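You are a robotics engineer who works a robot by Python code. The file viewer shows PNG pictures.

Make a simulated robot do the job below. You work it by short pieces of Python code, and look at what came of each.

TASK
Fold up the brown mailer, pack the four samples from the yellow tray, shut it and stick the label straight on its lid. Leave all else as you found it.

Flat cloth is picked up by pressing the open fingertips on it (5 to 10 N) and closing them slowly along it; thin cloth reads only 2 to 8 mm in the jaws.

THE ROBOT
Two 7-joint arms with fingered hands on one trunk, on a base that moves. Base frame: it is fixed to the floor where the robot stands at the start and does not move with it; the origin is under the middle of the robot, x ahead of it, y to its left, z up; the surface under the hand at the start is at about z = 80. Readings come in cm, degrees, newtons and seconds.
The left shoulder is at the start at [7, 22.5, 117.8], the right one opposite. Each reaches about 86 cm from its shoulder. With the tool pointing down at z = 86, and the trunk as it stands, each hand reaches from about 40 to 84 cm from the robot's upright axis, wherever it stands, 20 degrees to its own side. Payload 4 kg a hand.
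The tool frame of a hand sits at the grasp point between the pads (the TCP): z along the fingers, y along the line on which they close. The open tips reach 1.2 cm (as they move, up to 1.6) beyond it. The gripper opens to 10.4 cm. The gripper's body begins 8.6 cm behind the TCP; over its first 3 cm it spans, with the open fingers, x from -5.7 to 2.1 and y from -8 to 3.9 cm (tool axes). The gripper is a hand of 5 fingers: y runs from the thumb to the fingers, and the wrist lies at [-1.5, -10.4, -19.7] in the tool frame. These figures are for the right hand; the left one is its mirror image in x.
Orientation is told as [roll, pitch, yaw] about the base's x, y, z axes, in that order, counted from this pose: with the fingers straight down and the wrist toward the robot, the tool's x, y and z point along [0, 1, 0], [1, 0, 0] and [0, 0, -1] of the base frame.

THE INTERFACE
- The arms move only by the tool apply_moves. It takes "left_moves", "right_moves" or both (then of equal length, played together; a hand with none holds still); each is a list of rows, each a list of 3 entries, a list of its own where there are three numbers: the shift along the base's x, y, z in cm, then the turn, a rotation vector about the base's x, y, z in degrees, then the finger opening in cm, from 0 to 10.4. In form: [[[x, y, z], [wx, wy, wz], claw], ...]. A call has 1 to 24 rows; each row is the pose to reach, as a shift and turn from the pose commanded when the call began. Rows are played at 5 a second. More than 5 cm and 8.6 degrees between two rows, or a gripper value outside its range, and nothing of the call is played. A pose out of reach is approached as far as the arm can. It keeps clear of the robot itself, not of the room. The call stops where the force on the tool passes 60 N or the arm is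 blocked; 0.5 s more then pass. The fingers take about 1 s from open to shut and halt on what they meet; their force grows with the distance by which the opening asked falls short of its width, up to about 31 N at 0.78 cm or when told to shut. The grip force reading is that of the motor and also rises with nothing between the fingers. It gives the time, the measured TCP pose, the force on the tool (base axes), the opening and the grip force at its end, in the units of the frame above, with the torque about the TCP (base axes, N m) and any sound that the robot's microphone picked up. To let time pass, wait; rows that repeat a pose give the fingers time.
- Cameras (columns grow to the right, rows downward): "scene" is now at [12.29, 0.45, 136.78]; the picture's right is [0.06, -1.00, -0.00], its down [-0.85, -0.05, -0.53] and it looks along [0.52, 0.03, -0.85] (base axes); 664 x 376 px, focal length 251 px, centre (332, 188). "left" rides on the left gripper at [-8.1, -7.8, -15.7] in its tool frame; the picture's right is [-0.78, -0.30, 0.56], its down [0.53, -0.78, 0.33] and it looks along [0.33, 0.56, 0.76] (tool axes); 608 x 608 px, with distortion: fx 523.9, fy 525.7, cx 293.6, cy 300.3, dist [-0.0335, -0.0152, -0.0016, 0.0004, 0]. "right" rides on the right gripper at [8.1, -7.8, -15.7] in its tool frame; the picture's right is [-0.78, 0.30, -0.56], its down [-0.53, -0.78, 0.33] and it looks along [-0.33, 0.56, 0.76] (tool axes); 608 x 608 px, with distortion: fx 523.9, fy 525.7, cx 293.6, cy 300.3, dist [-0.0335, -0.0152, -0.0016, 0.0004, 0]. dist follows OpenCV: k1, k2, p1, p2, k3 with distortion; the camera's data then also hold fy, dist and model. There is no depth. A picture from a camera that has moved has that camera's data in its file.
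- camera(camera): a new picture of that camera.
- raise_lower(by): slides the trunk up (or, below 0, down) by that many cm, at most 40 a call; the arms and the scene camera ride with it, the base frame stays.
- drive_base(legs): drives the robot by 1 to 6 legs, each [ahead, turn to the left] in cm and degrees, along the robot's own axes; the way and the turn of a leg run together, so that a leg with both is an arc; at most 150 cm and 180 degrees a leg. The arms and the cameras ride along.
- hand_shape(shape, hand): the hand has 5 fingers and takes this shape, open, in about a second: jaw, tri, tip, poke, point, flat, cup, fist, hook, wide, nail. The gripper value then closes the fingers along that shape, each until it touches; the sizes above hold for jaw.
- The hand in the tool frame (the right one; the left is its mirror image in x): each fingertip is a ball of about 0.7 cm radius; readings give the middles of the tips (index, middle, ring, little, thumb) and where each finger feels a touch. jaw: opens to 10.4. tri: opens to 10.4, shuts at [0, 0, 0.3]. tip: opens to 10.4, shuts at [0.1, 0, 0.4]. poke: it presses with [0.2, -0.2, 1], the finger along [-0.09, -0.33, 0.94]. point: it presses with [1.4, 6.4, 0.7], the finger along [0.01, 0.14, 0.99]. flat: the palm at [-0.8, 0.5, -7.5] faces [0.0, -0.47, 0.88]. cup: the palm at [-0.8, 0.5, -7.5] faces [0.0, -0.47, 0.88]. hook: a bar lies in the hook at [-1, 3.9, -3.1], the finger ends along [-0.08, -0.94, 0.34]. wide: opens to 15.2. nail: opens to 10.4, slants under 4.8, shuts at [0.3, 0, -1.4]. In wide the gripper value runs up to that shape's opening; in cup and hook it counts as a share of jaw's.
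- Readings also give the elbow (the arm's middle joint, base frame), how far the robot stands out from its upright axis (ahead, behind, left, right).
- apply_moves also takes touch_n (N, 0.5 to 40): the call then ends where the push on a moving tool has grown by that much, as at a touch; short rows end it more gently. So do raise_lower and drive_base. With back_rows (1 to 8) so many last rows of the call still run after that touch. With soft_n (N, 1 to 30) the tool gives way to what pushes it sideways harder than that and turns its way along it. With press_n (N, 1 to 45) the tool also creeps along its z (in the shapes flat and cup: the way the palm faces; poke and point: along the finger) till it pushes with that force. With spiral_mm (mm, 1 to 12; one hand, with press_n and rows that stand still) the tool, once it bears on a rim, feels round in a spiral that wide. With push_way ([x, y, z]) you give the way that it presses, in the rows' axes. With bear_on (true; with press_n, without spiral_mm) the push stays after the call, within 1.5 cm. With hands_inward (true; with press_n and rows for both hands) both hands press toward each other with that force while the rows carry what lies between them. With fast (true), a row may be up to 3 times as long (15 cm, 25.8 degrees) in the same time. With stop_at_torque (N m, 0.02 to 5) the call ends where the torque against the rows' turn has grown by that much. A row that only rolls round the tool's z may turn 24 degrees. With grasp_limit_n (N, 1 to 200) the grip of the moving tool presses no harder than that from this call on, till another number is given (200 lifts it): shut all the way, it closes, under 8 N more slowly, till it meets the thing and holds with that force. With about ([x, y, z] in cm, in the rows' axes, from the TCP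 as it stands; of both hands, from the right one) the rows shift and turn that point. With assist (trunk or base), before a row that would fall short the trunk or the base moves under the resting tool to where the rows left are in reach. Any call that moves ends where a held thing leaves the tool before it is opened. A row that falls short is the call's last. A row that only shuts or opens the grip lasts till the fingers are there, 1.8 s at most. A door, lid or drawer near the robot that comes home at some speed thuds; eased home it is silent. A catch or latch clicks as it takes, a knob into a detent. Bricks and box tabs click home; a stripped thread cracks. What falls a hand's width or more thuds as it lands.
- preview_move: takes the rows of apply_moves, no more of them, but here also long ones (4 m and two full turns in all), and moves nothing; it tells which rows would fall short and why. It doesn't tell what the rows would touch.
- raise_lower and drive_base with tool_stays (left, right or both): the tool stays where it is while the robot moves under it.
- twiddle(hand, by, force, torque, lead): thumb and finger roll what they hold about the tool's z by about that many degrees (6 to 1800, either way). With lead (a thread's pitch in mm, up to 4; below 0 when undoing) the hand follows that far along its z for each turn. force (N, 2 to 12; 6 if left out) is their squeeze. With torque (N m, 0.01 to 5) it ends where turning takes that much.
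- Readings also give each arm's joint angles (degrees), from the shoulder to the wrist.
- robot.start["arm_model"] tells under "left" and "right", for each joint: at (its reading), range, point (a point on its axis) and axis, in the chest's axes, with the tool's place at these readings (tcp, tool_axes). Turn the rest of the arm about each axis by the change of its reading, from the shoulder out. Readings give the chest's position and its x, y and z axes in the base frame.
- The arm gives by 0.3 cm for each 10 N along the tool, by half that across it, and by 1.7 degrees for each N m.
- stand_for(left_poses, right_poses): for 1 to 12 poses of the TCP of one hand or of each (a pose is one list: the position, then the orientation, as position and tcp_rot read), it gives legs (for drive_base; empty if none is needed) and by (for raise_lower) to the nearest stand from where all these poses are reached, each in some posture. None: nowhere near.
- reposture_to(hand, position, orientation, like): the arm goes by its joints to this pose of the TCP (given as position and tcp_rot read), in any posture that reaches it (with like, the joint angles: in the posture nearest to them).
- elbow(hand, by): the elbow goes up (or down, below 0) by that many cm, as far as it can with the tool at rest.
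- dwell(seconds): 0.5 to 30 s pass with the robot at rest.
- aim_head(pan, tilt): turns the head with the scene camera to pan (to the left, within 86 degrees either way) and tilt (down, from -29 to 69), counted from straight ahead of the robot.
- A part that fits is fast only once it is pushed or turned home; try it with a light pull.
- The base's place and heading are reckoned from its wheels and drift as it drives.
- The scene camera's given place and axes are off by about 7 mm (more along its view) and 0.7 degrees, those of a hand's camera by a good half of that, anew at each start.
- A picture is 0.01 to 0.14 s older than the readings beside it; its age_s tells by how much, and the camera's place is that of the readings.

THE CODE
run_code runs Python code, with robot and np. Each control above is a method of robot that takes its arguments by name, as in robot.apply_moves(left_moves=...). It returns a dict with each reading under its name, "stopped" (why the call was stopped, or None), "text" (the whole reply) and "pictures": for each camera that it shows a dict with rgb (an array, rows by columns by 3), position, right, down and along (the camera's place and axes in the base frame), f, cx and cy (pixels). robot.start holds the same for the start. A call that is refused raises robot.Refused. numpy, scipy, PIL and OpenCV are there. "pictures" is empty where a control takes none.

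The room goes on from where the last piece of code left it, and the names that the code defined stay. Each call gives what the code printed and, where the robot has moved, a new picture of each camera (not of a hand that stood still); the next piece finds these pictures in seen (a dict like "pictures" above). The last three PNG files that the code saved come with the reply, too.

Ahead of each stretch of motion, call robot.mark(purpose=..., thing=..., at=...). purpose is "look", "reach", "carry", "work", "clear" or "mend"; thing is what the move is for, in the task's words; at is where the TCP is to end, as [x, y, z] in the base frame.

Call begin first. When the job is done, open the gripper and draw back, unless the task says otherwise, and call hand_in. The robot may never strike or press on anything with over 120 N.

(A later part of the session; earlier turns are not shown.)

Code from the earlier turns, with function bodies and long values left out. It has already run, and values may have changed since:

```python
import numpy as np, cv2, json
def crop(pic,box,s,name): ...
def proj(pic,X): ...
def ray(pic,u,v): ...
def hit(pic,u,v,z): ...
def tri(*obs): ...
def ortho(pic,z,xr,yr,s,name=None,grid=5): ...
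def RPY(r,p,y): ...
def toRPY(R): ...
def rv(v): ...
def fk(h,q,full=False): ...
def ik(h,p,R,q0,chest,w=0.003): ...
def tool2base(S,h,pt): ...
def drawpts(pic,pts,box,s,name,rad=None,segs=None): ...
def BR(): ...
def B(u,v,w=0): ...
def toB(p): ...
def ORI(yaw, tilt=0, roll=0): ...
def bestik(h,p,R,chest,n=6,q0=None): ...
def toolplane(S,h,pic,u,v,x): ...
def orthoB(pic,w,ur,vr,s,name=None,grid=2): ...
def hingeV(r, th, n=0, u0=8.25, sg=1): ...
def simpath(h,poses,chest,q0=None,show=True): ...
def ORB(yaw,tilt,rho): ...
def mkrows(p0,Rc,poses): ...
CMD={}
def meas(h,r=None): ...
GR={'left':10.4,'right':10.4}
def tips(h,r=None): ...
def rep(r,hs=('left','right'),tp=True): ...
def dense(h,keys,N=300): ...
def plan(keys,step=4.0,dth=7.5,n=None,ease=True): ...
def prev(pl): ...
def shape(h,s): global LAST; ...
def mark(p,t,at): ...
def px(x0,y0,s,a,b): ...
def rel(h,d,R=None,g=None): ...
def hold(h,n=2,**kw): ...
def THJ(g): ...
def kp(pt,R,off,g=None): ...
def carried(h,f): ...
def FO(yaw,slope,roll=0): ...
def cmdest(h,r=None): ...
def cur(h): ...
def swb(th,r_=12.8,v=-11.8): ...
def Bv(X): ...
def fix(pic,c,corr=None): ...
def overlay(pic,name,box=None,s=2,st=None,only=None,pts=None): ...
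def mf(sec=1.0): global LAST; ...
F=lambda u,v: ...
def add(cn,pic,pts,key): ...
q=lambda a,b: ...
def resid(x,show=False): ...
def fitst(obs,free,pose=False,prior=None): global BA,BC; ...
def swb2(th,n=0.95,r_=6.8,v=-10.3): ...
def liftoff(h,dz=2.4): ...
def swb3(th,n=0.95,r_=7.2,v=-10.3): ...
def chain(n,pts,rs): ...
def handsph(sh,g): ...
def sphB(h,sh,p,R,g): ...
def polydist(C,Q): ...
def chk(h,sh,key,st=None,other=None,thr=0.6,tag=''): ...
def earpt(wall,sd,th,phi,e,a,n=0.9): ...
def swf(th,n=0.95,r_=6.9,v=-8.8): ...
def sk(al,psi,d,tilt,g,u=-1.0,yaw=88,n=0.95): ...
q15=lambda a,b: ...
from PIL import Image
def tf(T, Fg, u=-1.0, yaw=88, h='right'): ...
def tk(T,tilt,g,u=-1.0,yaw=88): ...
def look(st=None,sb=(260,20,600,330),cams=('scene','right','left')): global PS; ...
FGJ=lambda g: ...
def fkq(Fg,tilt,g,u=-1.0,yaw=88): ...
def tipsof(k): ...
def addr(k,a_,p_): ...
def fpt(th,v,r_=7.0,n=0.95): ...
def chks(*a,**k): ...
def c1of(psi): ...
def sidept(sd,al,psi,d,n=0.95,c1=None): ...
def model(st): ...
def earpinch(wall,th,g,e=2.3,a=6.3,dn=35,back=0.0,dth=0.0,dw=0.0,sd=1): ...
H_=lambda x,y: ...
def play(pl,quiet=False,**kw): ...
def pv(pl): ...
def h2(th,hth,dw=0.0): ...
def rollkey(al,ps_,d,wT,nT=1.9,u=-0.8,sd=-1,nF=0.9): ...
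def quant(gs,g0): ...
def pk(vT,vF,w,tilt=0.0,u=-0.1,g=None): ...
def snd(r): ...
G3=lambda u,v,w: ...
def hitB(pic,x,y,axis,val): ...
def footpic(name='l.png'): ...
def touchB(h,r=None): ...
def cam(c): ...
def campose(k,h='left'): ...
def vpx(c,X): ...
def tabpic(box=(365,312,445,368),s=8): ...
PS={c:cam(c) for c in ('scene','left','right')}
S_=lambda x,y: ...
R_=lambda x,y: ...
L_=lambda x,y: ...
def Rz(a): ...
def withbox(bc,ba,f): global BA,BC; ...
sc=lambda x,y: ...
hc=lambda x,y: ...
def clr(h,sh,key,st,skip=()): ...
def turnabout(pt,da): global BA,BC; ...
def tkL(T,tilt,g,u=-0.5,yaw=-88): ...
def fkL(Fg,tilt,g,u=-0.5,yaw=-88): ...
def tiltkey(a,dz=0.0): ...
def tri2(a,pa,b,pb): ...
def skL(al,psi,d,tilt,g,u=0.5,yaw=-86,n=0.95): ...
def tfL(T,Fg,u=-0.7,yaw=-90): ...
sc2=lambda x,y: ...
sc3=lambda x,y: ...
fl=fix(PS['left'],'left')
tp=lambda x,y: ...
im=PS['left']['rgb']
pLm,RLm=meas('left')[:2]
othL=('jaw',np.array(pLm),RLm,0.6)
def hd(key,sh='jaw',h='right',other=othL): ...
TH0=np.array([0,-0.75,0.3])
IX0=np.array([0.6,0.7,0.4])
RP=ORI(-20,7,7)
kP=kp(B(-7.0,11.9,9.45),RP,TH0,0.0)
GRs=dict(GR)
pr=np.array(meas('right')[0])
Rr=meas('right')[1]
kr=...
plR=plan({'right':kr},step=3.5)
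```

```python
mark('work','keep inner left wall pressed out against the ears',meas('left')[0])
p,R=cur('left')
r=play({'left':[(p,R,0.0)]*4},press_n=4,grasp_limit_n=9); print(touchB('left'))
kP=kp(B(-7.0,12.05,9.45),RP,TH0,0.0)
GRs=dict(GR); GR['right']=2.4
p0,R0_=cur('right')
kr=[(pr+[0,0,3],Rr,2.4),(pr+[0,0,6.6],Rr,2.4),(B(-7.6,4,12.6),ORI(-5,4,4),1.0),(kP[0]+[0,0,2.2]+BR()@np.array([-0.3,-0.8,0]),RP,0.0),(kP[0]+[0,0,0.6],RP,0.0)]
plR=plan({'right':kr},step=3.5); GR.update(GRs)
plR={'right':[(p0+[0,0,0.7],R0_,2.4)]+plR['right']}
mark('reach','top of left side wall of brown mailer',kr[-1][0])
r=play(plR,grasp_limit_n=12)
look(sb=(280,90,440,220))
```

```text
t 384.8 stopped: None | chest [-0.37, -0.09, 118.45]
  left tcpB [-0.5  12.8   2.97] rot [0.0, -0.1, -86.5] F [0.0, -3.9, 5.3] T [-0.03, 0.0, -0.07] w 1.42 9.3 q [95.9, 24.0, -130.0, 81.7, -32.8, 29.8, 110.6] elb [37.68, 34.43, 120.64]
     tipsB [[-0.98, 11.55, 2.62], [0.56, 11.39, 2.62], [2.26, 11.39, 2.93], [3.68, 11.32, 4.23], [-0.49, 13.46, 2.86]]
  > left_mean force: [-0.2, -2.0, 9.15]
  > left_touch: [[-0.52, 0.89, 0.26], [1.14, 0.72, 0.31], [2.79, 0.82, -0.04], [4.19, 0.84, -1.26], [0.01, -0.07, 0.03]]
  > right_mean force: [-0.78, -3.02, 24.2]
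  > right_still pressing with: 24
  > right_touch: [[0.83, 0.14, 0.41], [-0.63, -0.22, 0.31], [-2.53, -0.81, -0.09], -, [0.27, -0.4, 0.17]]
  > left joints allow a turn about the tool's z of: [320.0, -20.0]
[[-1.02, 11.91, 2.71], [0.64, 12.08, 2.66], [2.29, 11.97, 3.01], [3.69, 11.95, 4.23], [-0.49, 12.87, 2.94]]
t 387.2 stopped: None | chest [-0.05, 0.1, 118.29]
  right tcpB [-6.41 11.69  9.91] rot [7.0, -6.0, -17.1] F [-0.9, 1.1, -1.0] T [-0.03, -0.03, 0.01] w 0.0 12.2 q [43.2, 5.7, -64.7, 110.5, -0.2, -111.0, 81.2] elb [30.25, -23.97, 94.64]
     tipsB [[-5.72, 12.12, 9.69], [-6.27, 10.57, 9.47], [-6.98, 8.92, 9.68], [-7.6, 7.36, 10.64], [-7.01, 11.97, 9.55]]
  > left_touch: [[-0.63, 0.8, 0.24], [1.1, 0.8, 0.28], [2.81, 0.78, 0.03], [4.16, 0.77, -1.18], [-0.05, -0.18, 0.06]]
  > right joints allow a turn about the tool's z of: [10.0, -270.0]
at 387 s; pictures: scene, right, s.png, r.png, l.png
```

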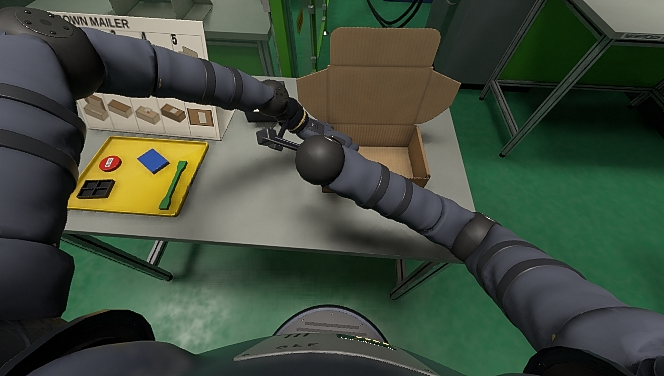

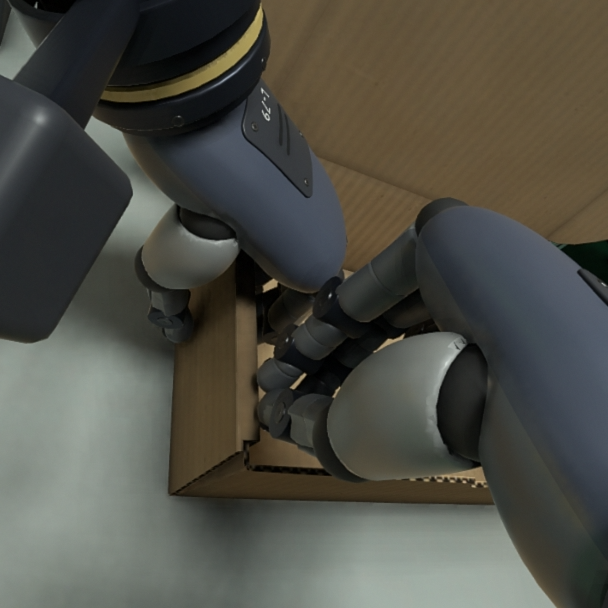

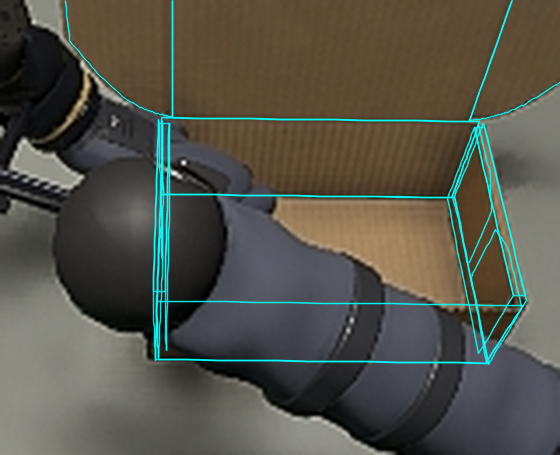

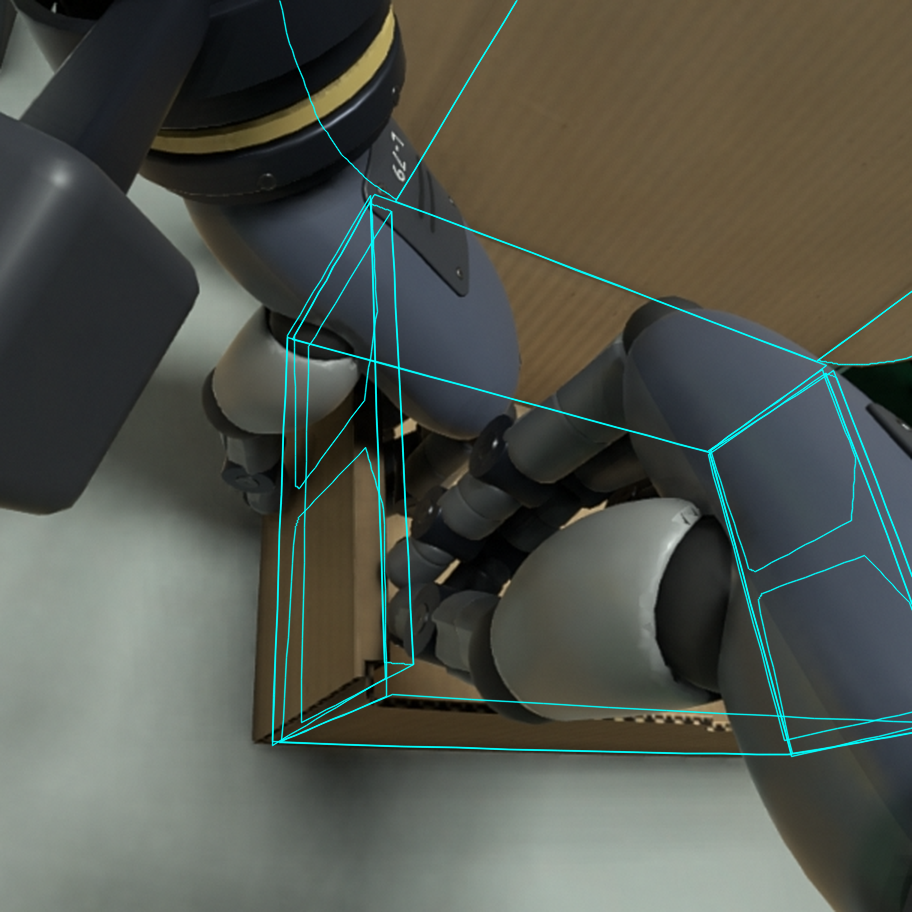

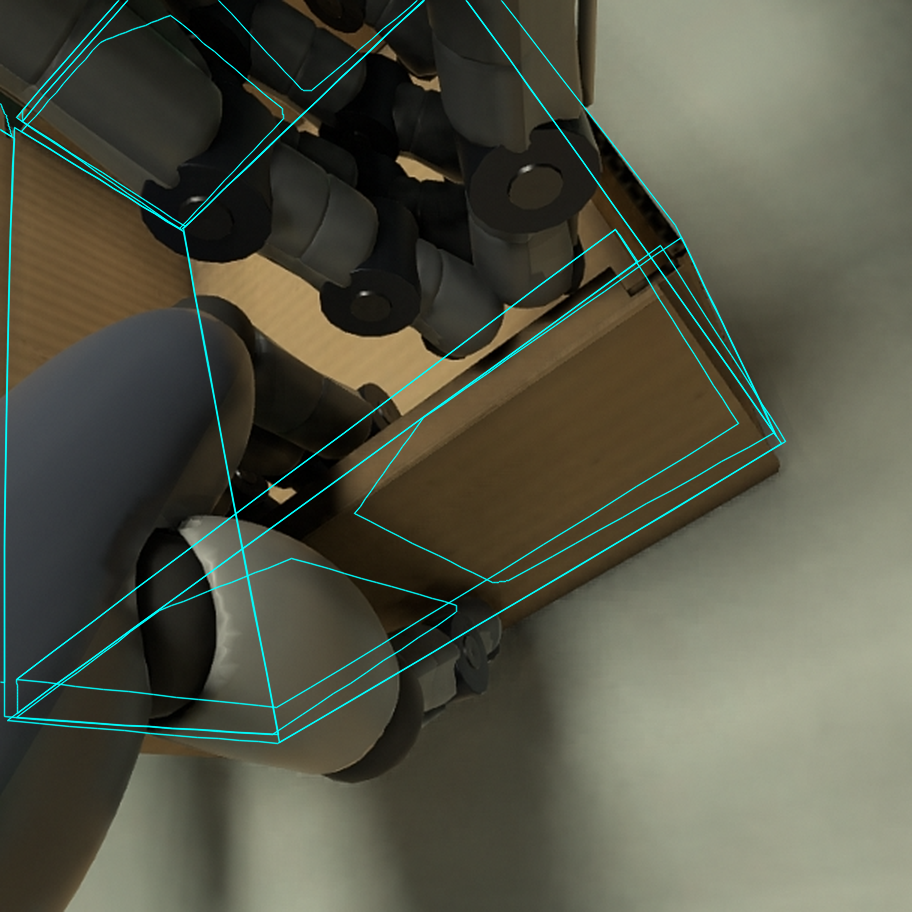

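```python
crop(PS['right'],(220,400,300,490),11,'t.png'); crop(PS['left'],(380,150,470,230),11,'t2.png')
```

```text
at 387 s; pictures: t.png, t2.png
```

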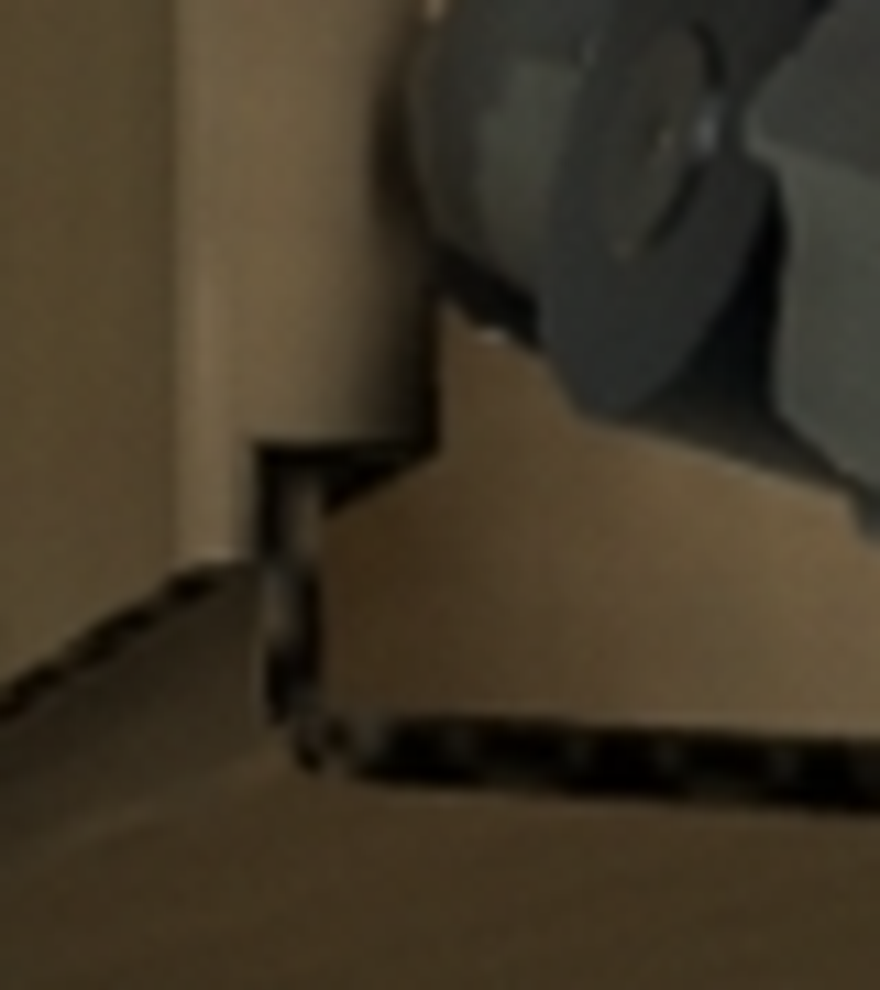

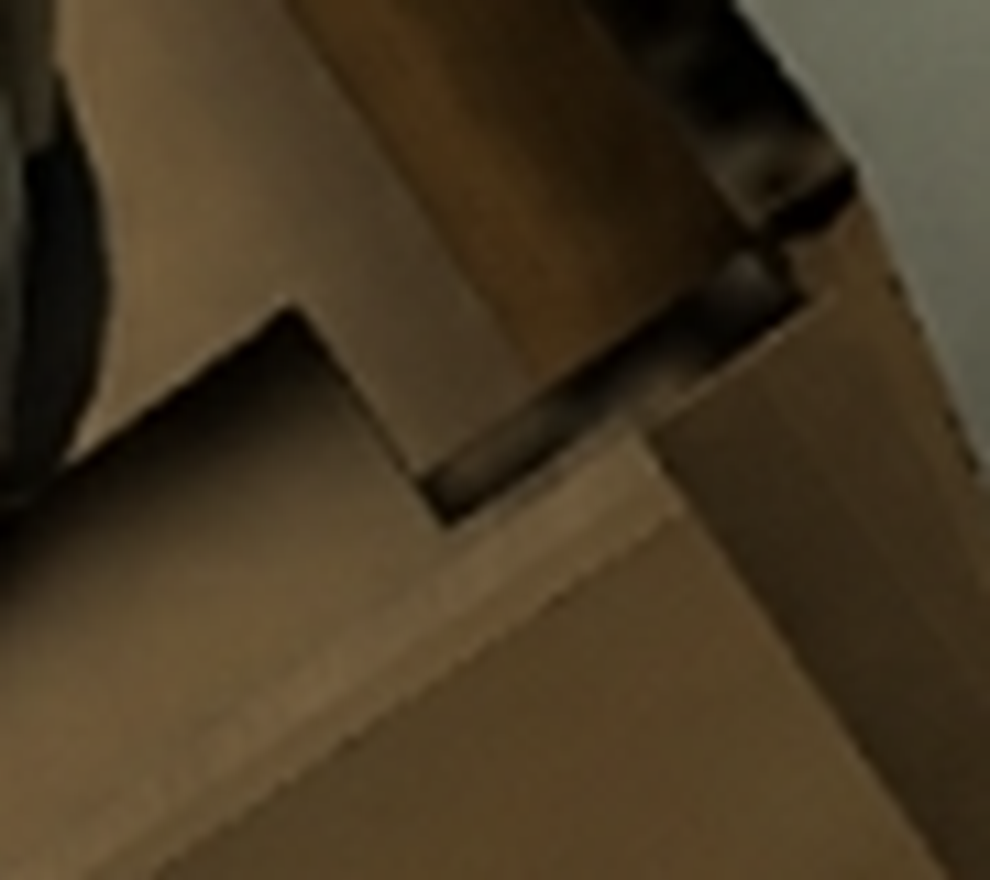

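```python
fl=fix(PS['left'],'left'); fr=fix(PS['right'],'right')
tr=lambda x,y:(220+x/11-.5,400+y/11-.5); tl=lambda x,y:(380+x/11-.5,150+y/11-.5)
cl,cr=toB(fl['position']),toB(fr['position']); print(cl,cr)
def ang(f,uv): d=BR().T@np.ravel(ray(f,*uv)); return np.degrees(np.arctan2(-d[2],-d[1]))
P={'outer bevel':((178,560),(682,512)),'step':((252,440),(447,522)),'inner edge':((438,447),(295,305)),'front top outer':((335,775),(855,175))}
for n,(a,b) in P.items():
    X,e=tri((fr,*tr(*a)),(fl,*tl(*b))); print(n,toB(X).round(2),np.round(e,2),'elev R %.2f L %.2f'%(ang(fr,tr(*a)),ang(fl,tl(*b))), hitB(fr,*tr(*a),2,8.7),hitB(fl,*tl(*b),2,8.7))
X,e=tri((fr,*hc(252,742)),(fl,*hc(780,466))); print('bottom corner',toB(X).round(2),hitB(fr,*hc(252,742),2,0),hitB(fl,*hc(780,466),2,0))
print(toB(tips('right')).round(2))
for f_,n in ((fl,'l'),(fr,'r')): print(n,(proj(f_,tips('right'))*1.5).round(0).tolist())
```

```text
[-8.0106344  20.50360641 18.33375995] [-13.27075046  20.99484993  25.8877989 ]
outer bevel [-8.06 12.99  7.99] [0.13 0.13] elev R 66.18 L 53.57 [-8.36 13.41  8.7 ] [-7.98 13.39  8.7 ]
step [-7.67 12.78  8.15] [0.13 0.13] elev R 65.42 L 52.37 [-7.95 13.13  8.7 ] [-7.6  13.08  8.7 ]
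inner edge [-7.66 12.12  8.24] [0.14 0.14] elev R 63.58 L 49.85 [-7.92 12.45  8.7 ] [-7.58 12.38  8.7 ]
front top outer [-8.72 12.36  7.81] [0.1 0.1] elev R 64.69 L 51.94 [-9.02 12.87  8.7 ] [-8.61 12.96  8.7 ]
bottom corner [-8.02 12.81 -0.74] [-8.25 13.19  0.  ] [-7.94 12.96  0.  ]
[[-5.72 12.12  9.69]
 [-6.27 10.57  9.47]
 [-6.98  8.92  9.68]
 [-7.6   7.36 10.64]
 [-7.01 11.97  9.55]]
l [[475.0, 297.0], [477.0, 220.0], [472.0, 129.0], [442.0, 20.0], [544.0, 243.0]]
r [[415.0, 564.0], [465.0, 594.0], [525.0, 624.0], [599.0, 642.0], [421.0, 616.0]]
at 387 s; pictures: none, as the robot has not moved
```

```python
def other(r): 
    L=[l for l in r['text'].split('\n') if not l.startswith(('left_','right_','clock','left joints','right joints','trunk travel','robot x','stands out','chest','head pan'))]
    print('OTHER:',L)
mark('work','press top of left side wall down till the tabs click',meas('right')[0])
CMD.pop('right',None); p,R=cur('right'); dv=BR()@np.array([0,1.,0])
r=play({'right':[(p+dv*0.22,R,0.0)]*7},press_n=22,push_way=[0,0,-1],bear_on=True); other(r); print(touchB('right'),touchB('left'))
Pa={c:cam(c) for c in ('left','right')}
crop(Pa['right'],(220,370,300,490),8,'t.png'); crop(Pa['left'],(290,140,470,280),5.5,'t2.png')
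```

```text
t 388.9 stopped: None | chest [-0.25, -0.09, 118.28]
  right tcpB [-6.43 11.83  9.54] rot [8.1, -6.9, -17.2] F [-0.7, -2.2, 21.3] T [0.15, -0.22, 0.0] w 0.0 12.1 q [42.4, 5.9, -65.1, 110.4, -1.6, -109.5, 81.9] elb [30.06, -23.93, 94.44]
     tipsB [[-5.74, 12.27, 9.34], [-6.46, 10.68, 9.12], [-6.99, 9.07, 9.27], [-7.63, 7.5, 10.19], [-6.72, 11.84, 9.3]]
  > left_mean force: [1.39, -0.2, 4.8]
  > left_touch: [[-0.58, 0.73, 0.3], [1.07, 0.68, 0.28], [2.71, 0.66, 0.01], [4.27, 0.69, -1.18], [-0.03, -0.17, 0.1]]
  > right_mean force: [-0.07, -2.09, 18.61]
  > right_still pressing with: 22
  > right_touch: [[0.66, 0.47, 0.89], -, -, -, -]
  > right joints allow a turn about the tool's z of: [10.0, -270.0]
  > heard: click, click
OTHER: ['heard: click, click']
[[-5.63, 12.36, 8.81], None, None, None, None] [[-1.07, 12.32, 2.5], [0.58, 12.37, 2.52], [2.22, 12.39, 2.79], [3.77, 12.35, 3.99], [-0.52, 13.22, 2.7]]
at 389 s; pictures: scene, right, t.png, t2.png
```

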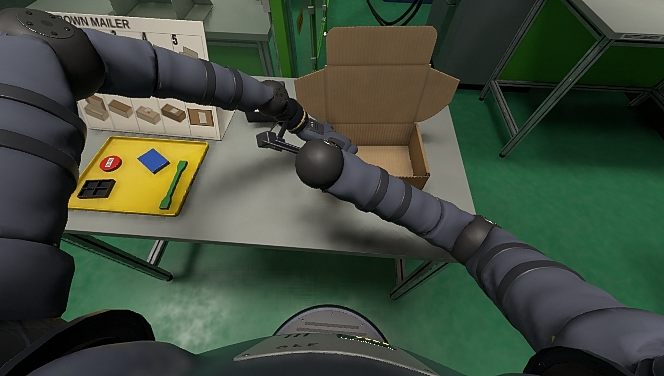

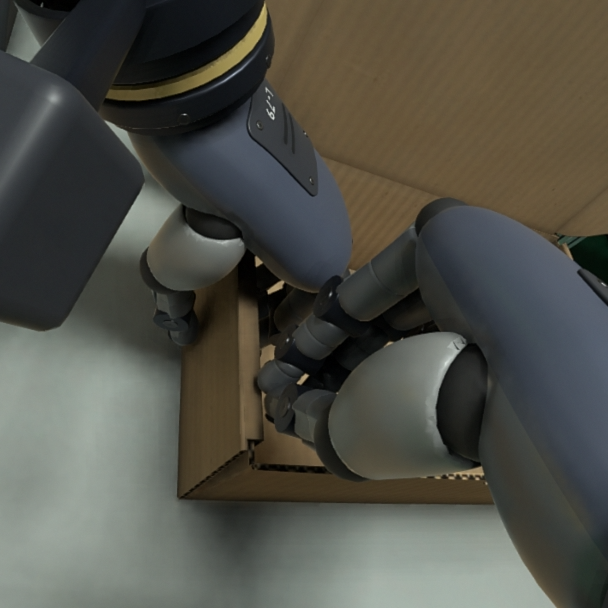

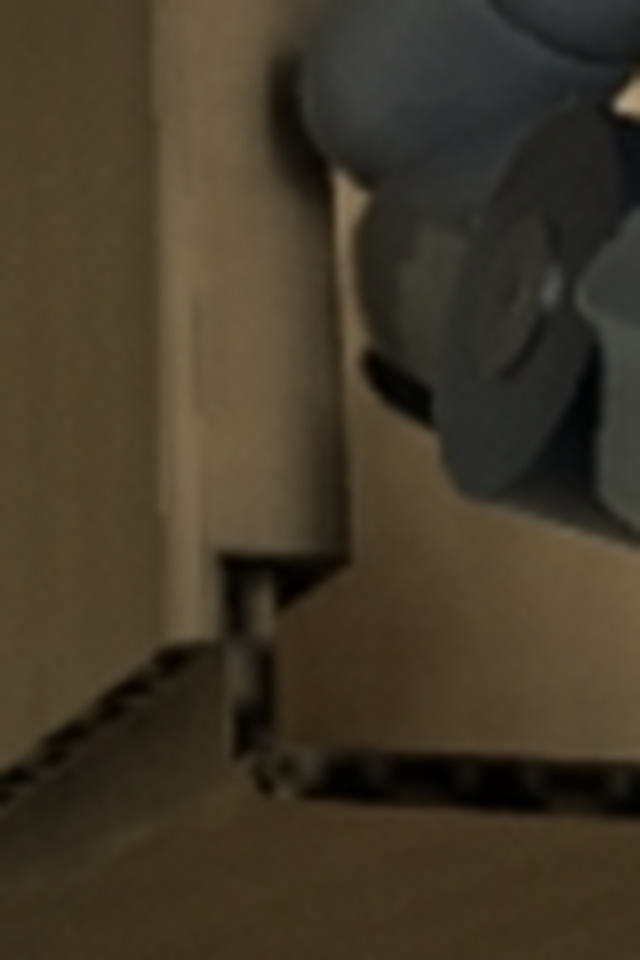

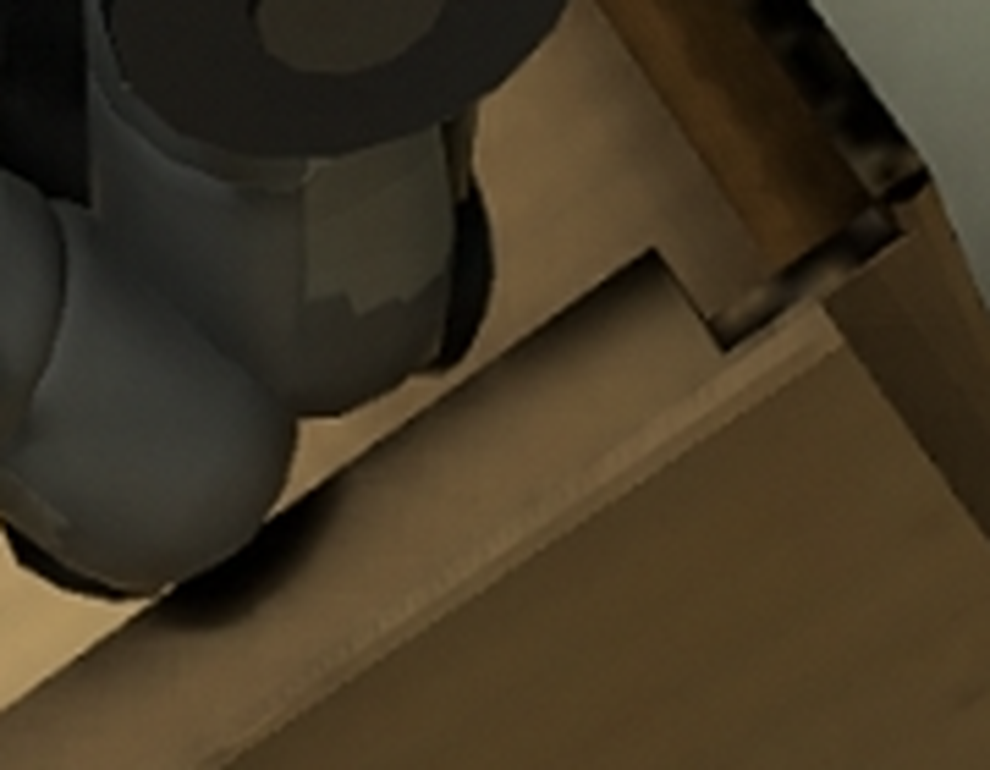

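```python
RQ=ORI(-30,2,-9)
kQ=kp(B(-1.5,-11.55,10.3),RQ,IX0,0.0)
for n,o in (('th',TH0),('mid',[-1.1,0.7,0.4]),('ring',[-2.7,0.8,0])): print(n,toB(kQ[0]+RQ@np.array(o)).round(2))
CMD.pop('right',None); p,R=cur('right'); print(toB(p))
kr=[(p+[0,0,1.8],R,0.0),(B(-6,6,12.2),ORI(-22,5,2),0.0),(B(-3,-7,12.4),ORI(-28,3,-7),0.0),(kQ[0]+[0,0,1.0],RQ,0.0),kQ]
plR=plan({'right':kr},step=4)
for k in plR['right']: print(toB(k[0]).round(1),hd(k),chks('right','jaw',k,{},thr=0.5))
if pv(plR):
    mark('reach','top of right side wall of brown mailer',kQ[0])
    r=play(plR); other(r)
    look(sb=(280,90,440,220))
```

```text
th [ -3.05 -11.33  10.44]
mid [ -2.34 -13.    10.57]
ring [ -3.02 -14.36  11.21]
[-6.37007458 11.89366634  8.90703541]
[-6.4 11.9 10.8] (1.4, 'idx', 'palm') 
[-6.2  8.3 12. ] (2.2, 'idxtip', 'kn') 
[-5.8  4.4 12.2] (4.4, 'idxtip', 'kn') 
[-4.9  0.6 12.3] (7.6, 'idxtip', 'kn') 
[-3.9 -3.2 12.4] (9.9, 'cam', 'cam') 
[-3.  -7.  12.4] (11.6, 'cam', 'palm') 
[ -2.5 -10.8  12.1] (13.0, 'cam', 'palm') 
[ -2.4 -11.7  10.8] (12.1, 'cam', 'palm') 
8 rows; every row is in reach
t 391.0 stopped: None | chest [0.02, 0.02, 118.39]
  right tcpB [ -2.46 -11.6   10.16] rot [-9.7, -1.2, -26.1] F [0.0, -0.2, 1.1] T [0.0, 0.01, 0.01] w 0.0 12.0 q [54.0, 34.2, -61.7, 110.5, 23.2, -110.1, 75.4] elb [30.22, -39.67, 102.43]
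     tipsB [[-1.76, -11.48, 9.69], [-2.75, -12.79, 10.05], [-3.46, -14.2, 10.71], [-4.09, -15.37, 12.11], [-2.7, -11.66, 10.0]]
  > left_touch: [[-0.59, 0.73, 0.22], [1.08, 0.63, 0.33], [2.68, 0.68, 0.02], [4.22, 0.63, -1.21], [0.0, -0.29, 0.15]]
  > right joints allow a turn about the tool's z of: [90.0, -240.0]
OTHER: []
at 391 s; pictures: scene, right, s.png, r.png, l.png
```

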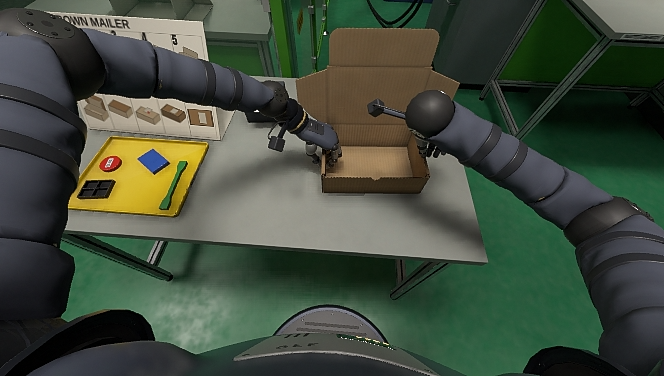

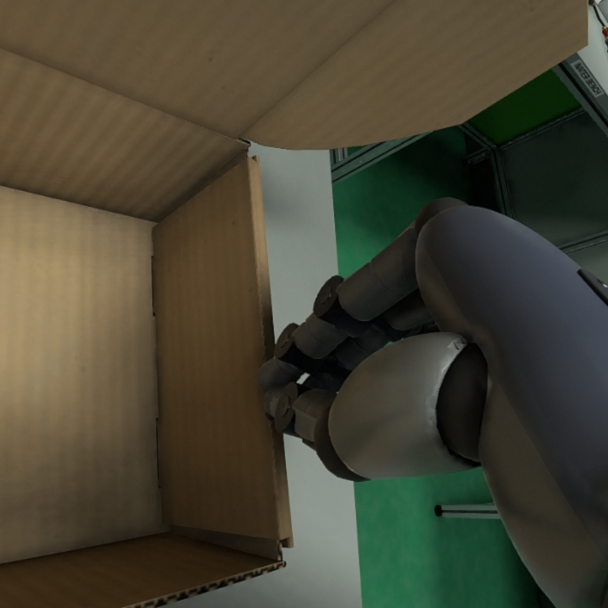

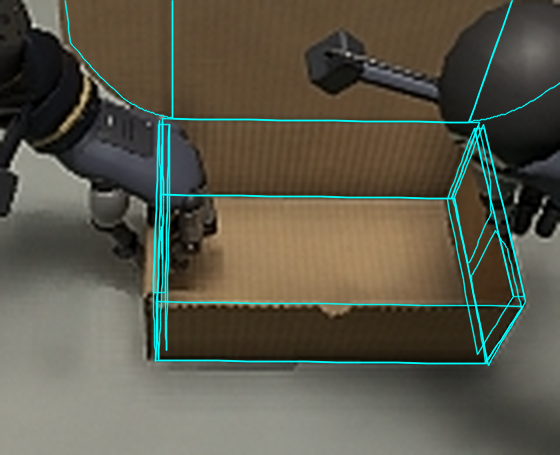

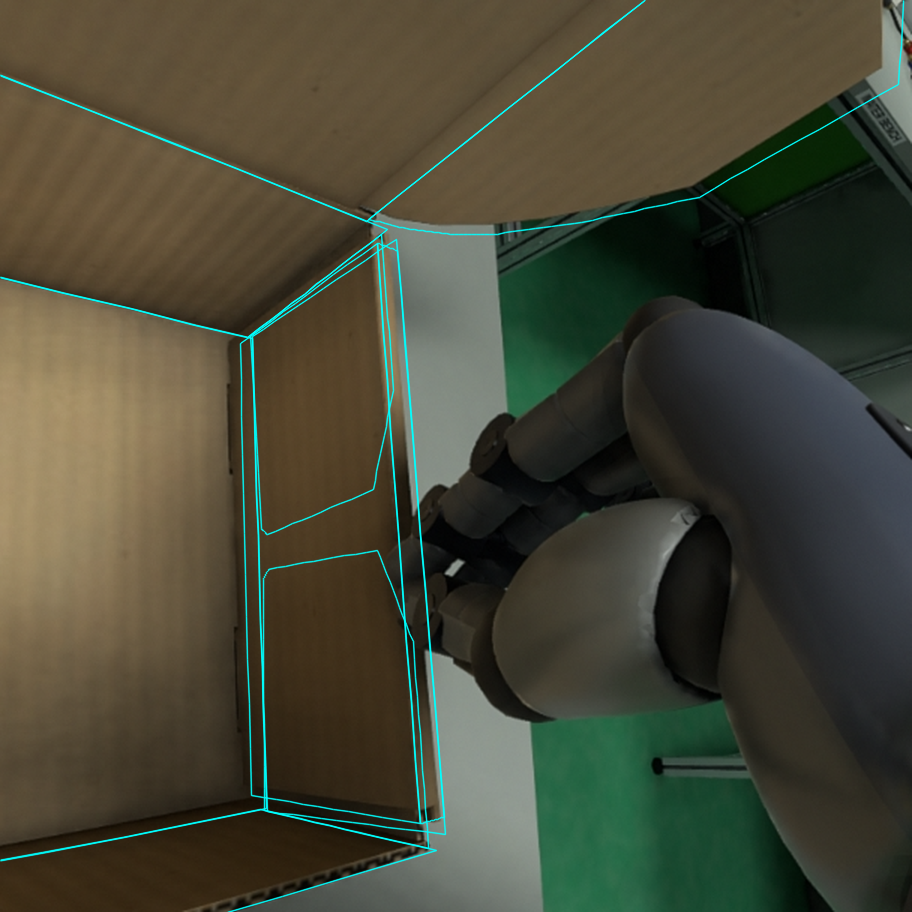

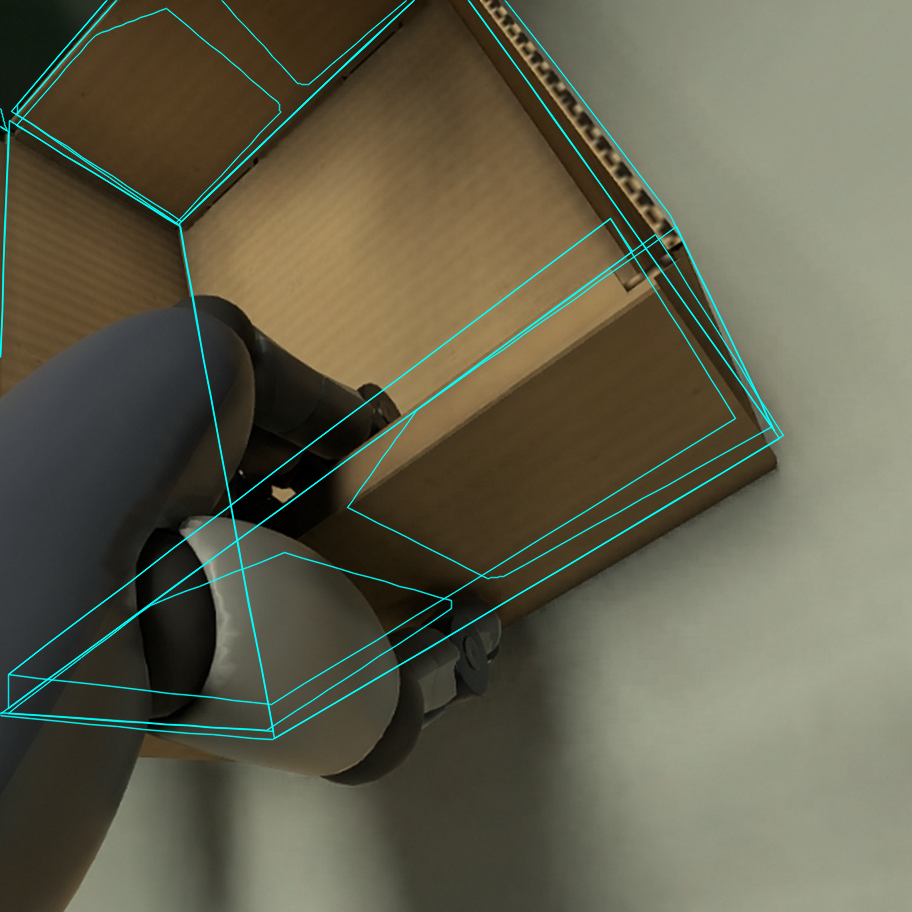

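```python
Pb={c:PS[c] for c in ('left','right')}
def gam(pic,g=0.65): return np.clip((pic['rgb'].astype(float)/255)**g*255*1.1,0,255).astype(np.uint8)
crop(gam(Pb['right']),(130,130,310,580),2.2,'t.png'); crop(gam(Pb['right']),(255,500,310,580),10,'t2.png'); crop(gam(Pb['left']),(110,0,290,160),5.5,'t3.png')
```

```text
at 391 s; pictures: t.png, t2.png, t3.png
```

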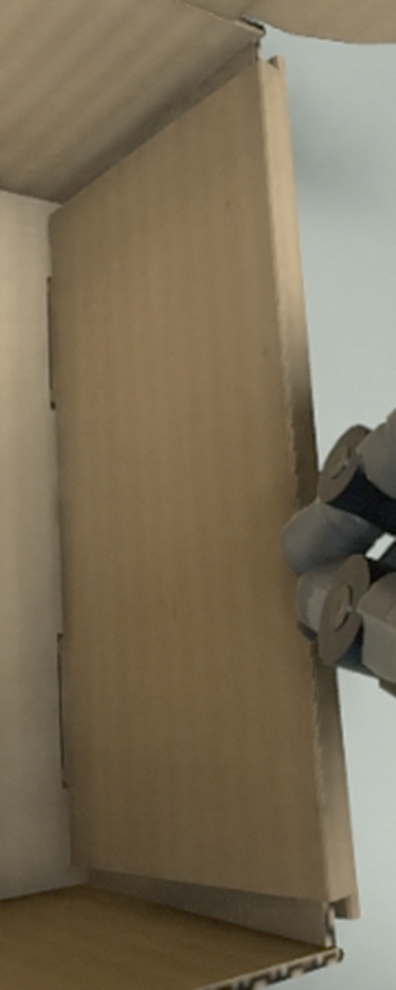

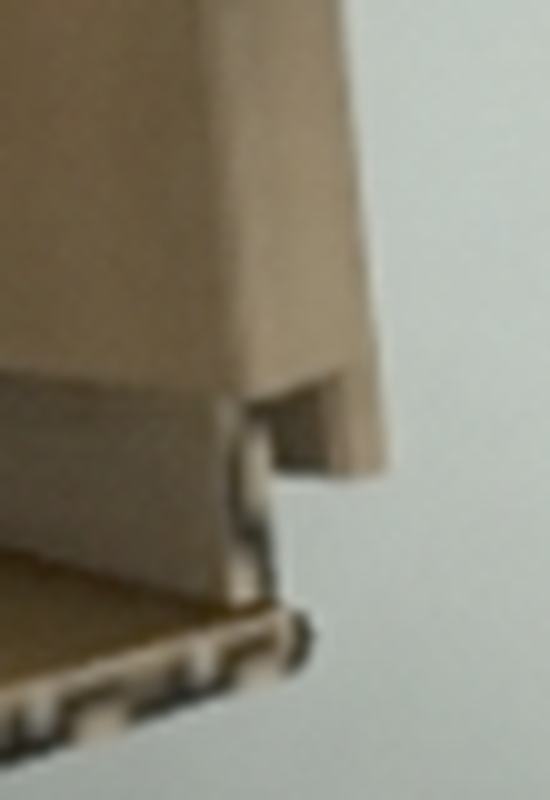

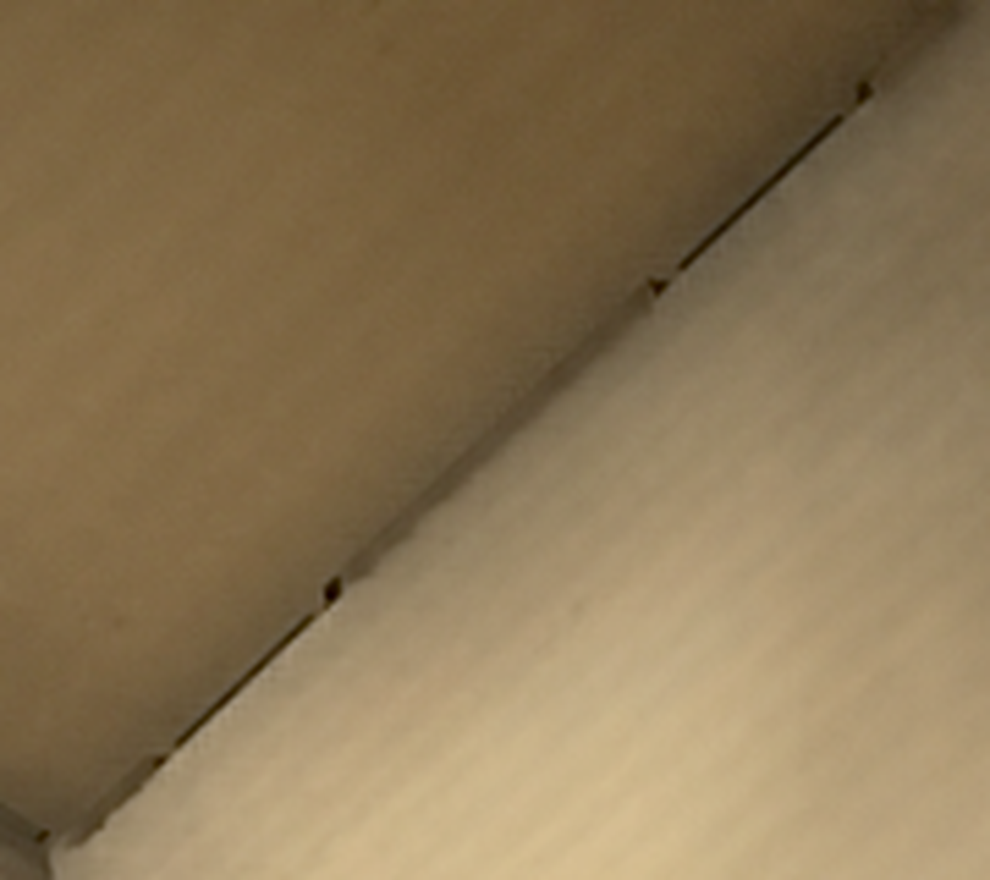

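```python
fr=fix(Pb['right'],'right')
for w in (8.75,8.9): print(w,hitB(fr,255+235/10-.5,500+398/10-.5,2,w),hitB(fr,130+260/2.2-.5,130+62/2.2-.5,2,w),'outer',hitB(fr,255+388/10-.5,500+472/10-.5,2,w-0.1))
print(toB(fr['position']),proj(fr,tips('right')[[0,4]]).round(1), toB(tips('right')).round(2))
im=gam(Pb['right']).copy(); S_=10; box=(245,350,315,430)
im=np.array(Image.fromarray(im).crop(box).resize((700,800),Image.LANCZOS))
for X in tips('right')[[0,4]]:
    c=((proj(fr,X)[0]+.5-box[:2])*S_).round().astype(int); d=(X-fr['position'])@fr['along']; cv2.circle(im,tuple(c.tolist()),int(0.66*524/d*S_),(255,0,0),1)
Image.fromarray(im).save('t.png')
```

```text
8.75 [ -7.62 -11.71   8.75] [  8.03 -11.59   8.75] outer [ -8.03 -12.53   8.65]
8.9 [ -7.59 -11.58   8.9 ] [  7.91 -11.46   8.9 ] outer [ -8.   -12.39   8.8 ]
[-4.26515805  1.90934907 24.39642674] [[277.4 376.5]
 [288.7 400.3]] [[ -1.76 -11.48   9.69]
 [ -2.75 -12.79  10.05]
 [ -3.46 -14.2   10.71]
 [ -4.09 -15.37  12.11]
 [ -2.7  -11.66  10.  ]]
at 391 s; pictures: t.png
```

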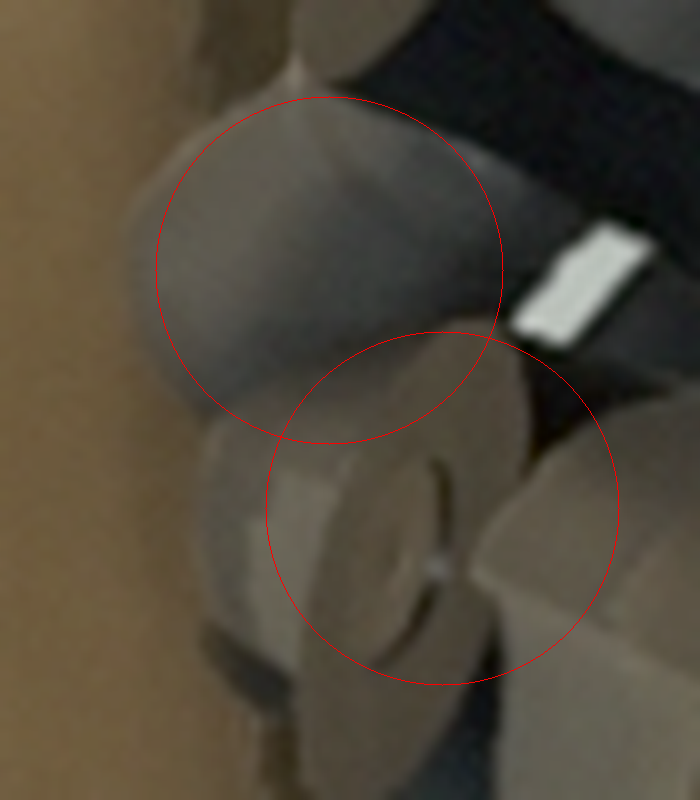

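```python
mark('work','press top of right side wall down till the tabs click',meas('right')[0])
CMD.pop('right',None); p,R=cur('right')
r=play({'right':[(p-dv*0.14,R,0.0)]*7},press_n=22,push_way=[0,0,-1],bear_on=True); other(r); print(touchB('right'),touchB('left'))
Pa={c:cam(c) for c in ('left','right')}
crop(gam(Pa['right']),(130,130,310,580),2.2,'t.png'); crop(gam(Pa['left']),(110,0,290,160),5.5,'t3.png')
```

```text
t 392.5 stopped: None | chest [-0.39, -0.01, 118.32]
  right tcpB [ -2.29 -11.59   9.75] rot [-9.2, -2.2, -26.0] F [-0.2, -0.2, 21.0] T [-0.06, -0.08, -0.02] w 0.0 11.7 q [53.2, 34.3, -62.0, 110.1, 21.7, -108.8, 75.8] elb [30.35, -39.68, 102.06]
     tipsB [[-1.82, -11.41, 9.44], [-2.58, -12.78, 9.64], [-3.29, -14.19, 10.28], [-3.95, -15.37, 11.67], [-2.66, -11.65, 9.56]]
  > left_mean force: [1.58, -1.79, 3.46]
  > left_touch: [[-0.62, 0.76, 0.31], [1.1, 0.79, 0.31], [2.65, 0.69, 0.02], [4.22, 0.77, -1.22], [0.04, -0.21, 0.15]]
  > right_mean force: [0.06, 0.42, 17.54]
  > right_still pressing with: 22
  > right_touch: [[0.11, 0.33, 0.73], -, -, -, -]
  > right joints allow a turn about the tool's z of: [90.0, -240.0]
  > heard: click, click
OTHER: ['heard: click, click']
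[[-1.98, -11.78, 9.03], None, None, None, None] [[-1.12, 12.3, 2.47], [0.6, 12.27, 2.47], [2.15, 12.37, 2.77], [3.71, 12.29, 4.01], [-0.46, 13.27, 2.63]]
at 393 s; pictures: scene, right, t.png, t3.png
```

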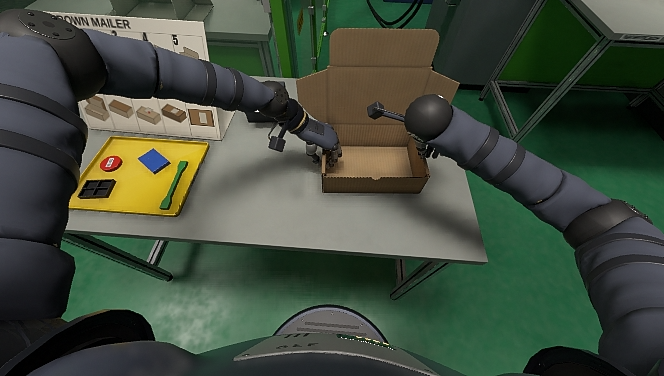

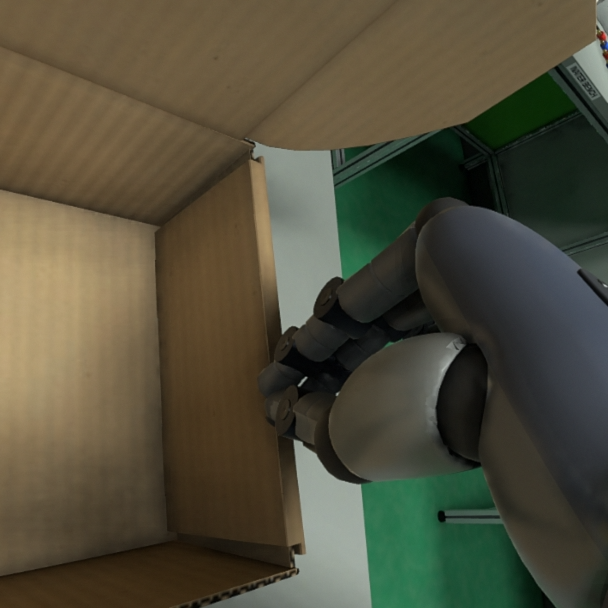

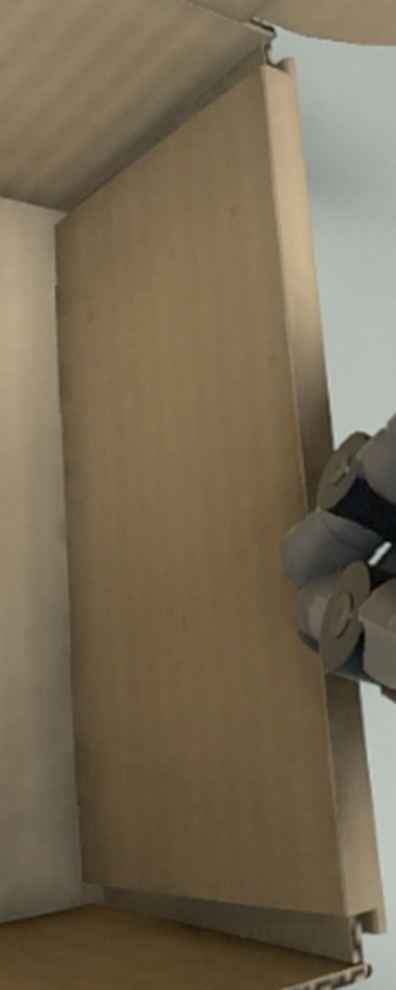

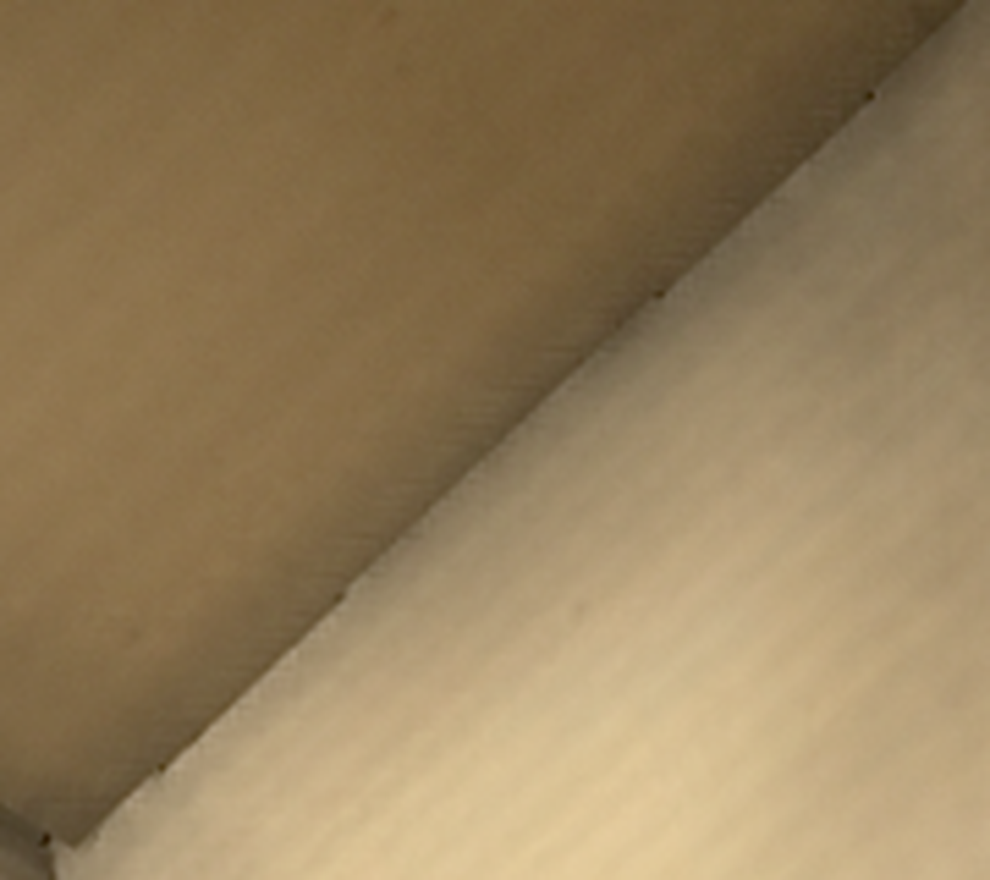

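```python
CMD.pop('right',None); p,R=cur('right')
kr=[(p+[0,0,2.0],R,0.0),(B(-5,-20,13.5),ORI(-10,8,-4),0.0),(B(-7,-25,14),ORI(10,15,0),0.0)]
plR=plan({'right':kr},step=4)
if pv(plR):
    mark('clear','right side wall of brown mailer',kr[-1][0])
    r=play(plR); other(r)
    Pa={c:cam(c) for c in ('left','right','scene')}
    crop(gam(Pa['left']),(110,0,290,160),5.5,'t3.png'); crop(Pa['scene'],(50,120,220,230),6,'t.png')
```

```text
8 rows; every row is in reach
t 395.0 stopped: None | chest [0.01, 0.05, 118.37]
  right tcpB [ -7.37 -25.13  13.44] rot [-0.6, -14.3, 13.9] F [-1.2, 0.4, -0.3] T [-0.04, -0.01, -0.03] w 0.0 12.2 q [35.8, 86.0, -50.9, 124.3, 44.7, -35.8, 44.0] elb [10.7, -55.56, 115.92]
     tipsB [[-6.94, -24.56, 13.19], [-6.78, -26.19, 13.23], [-6.49, -27.82, 13.64], [-6.43, -29.37, 14.79], [-7.6, -25.36, 13.16]]
  > left_touch: [[-0.65, 0.72, 0.35], [1.09, 0.7, 0.34], [2.73, 0.68, -0.04], -, [0.01, -0.19, 0.05]]
  > right joints allow a turn about the tool's z of: [130.0, -10.0]
OTHER: []
at 395 s; pictures: scene, right, t3.png, t.png
```

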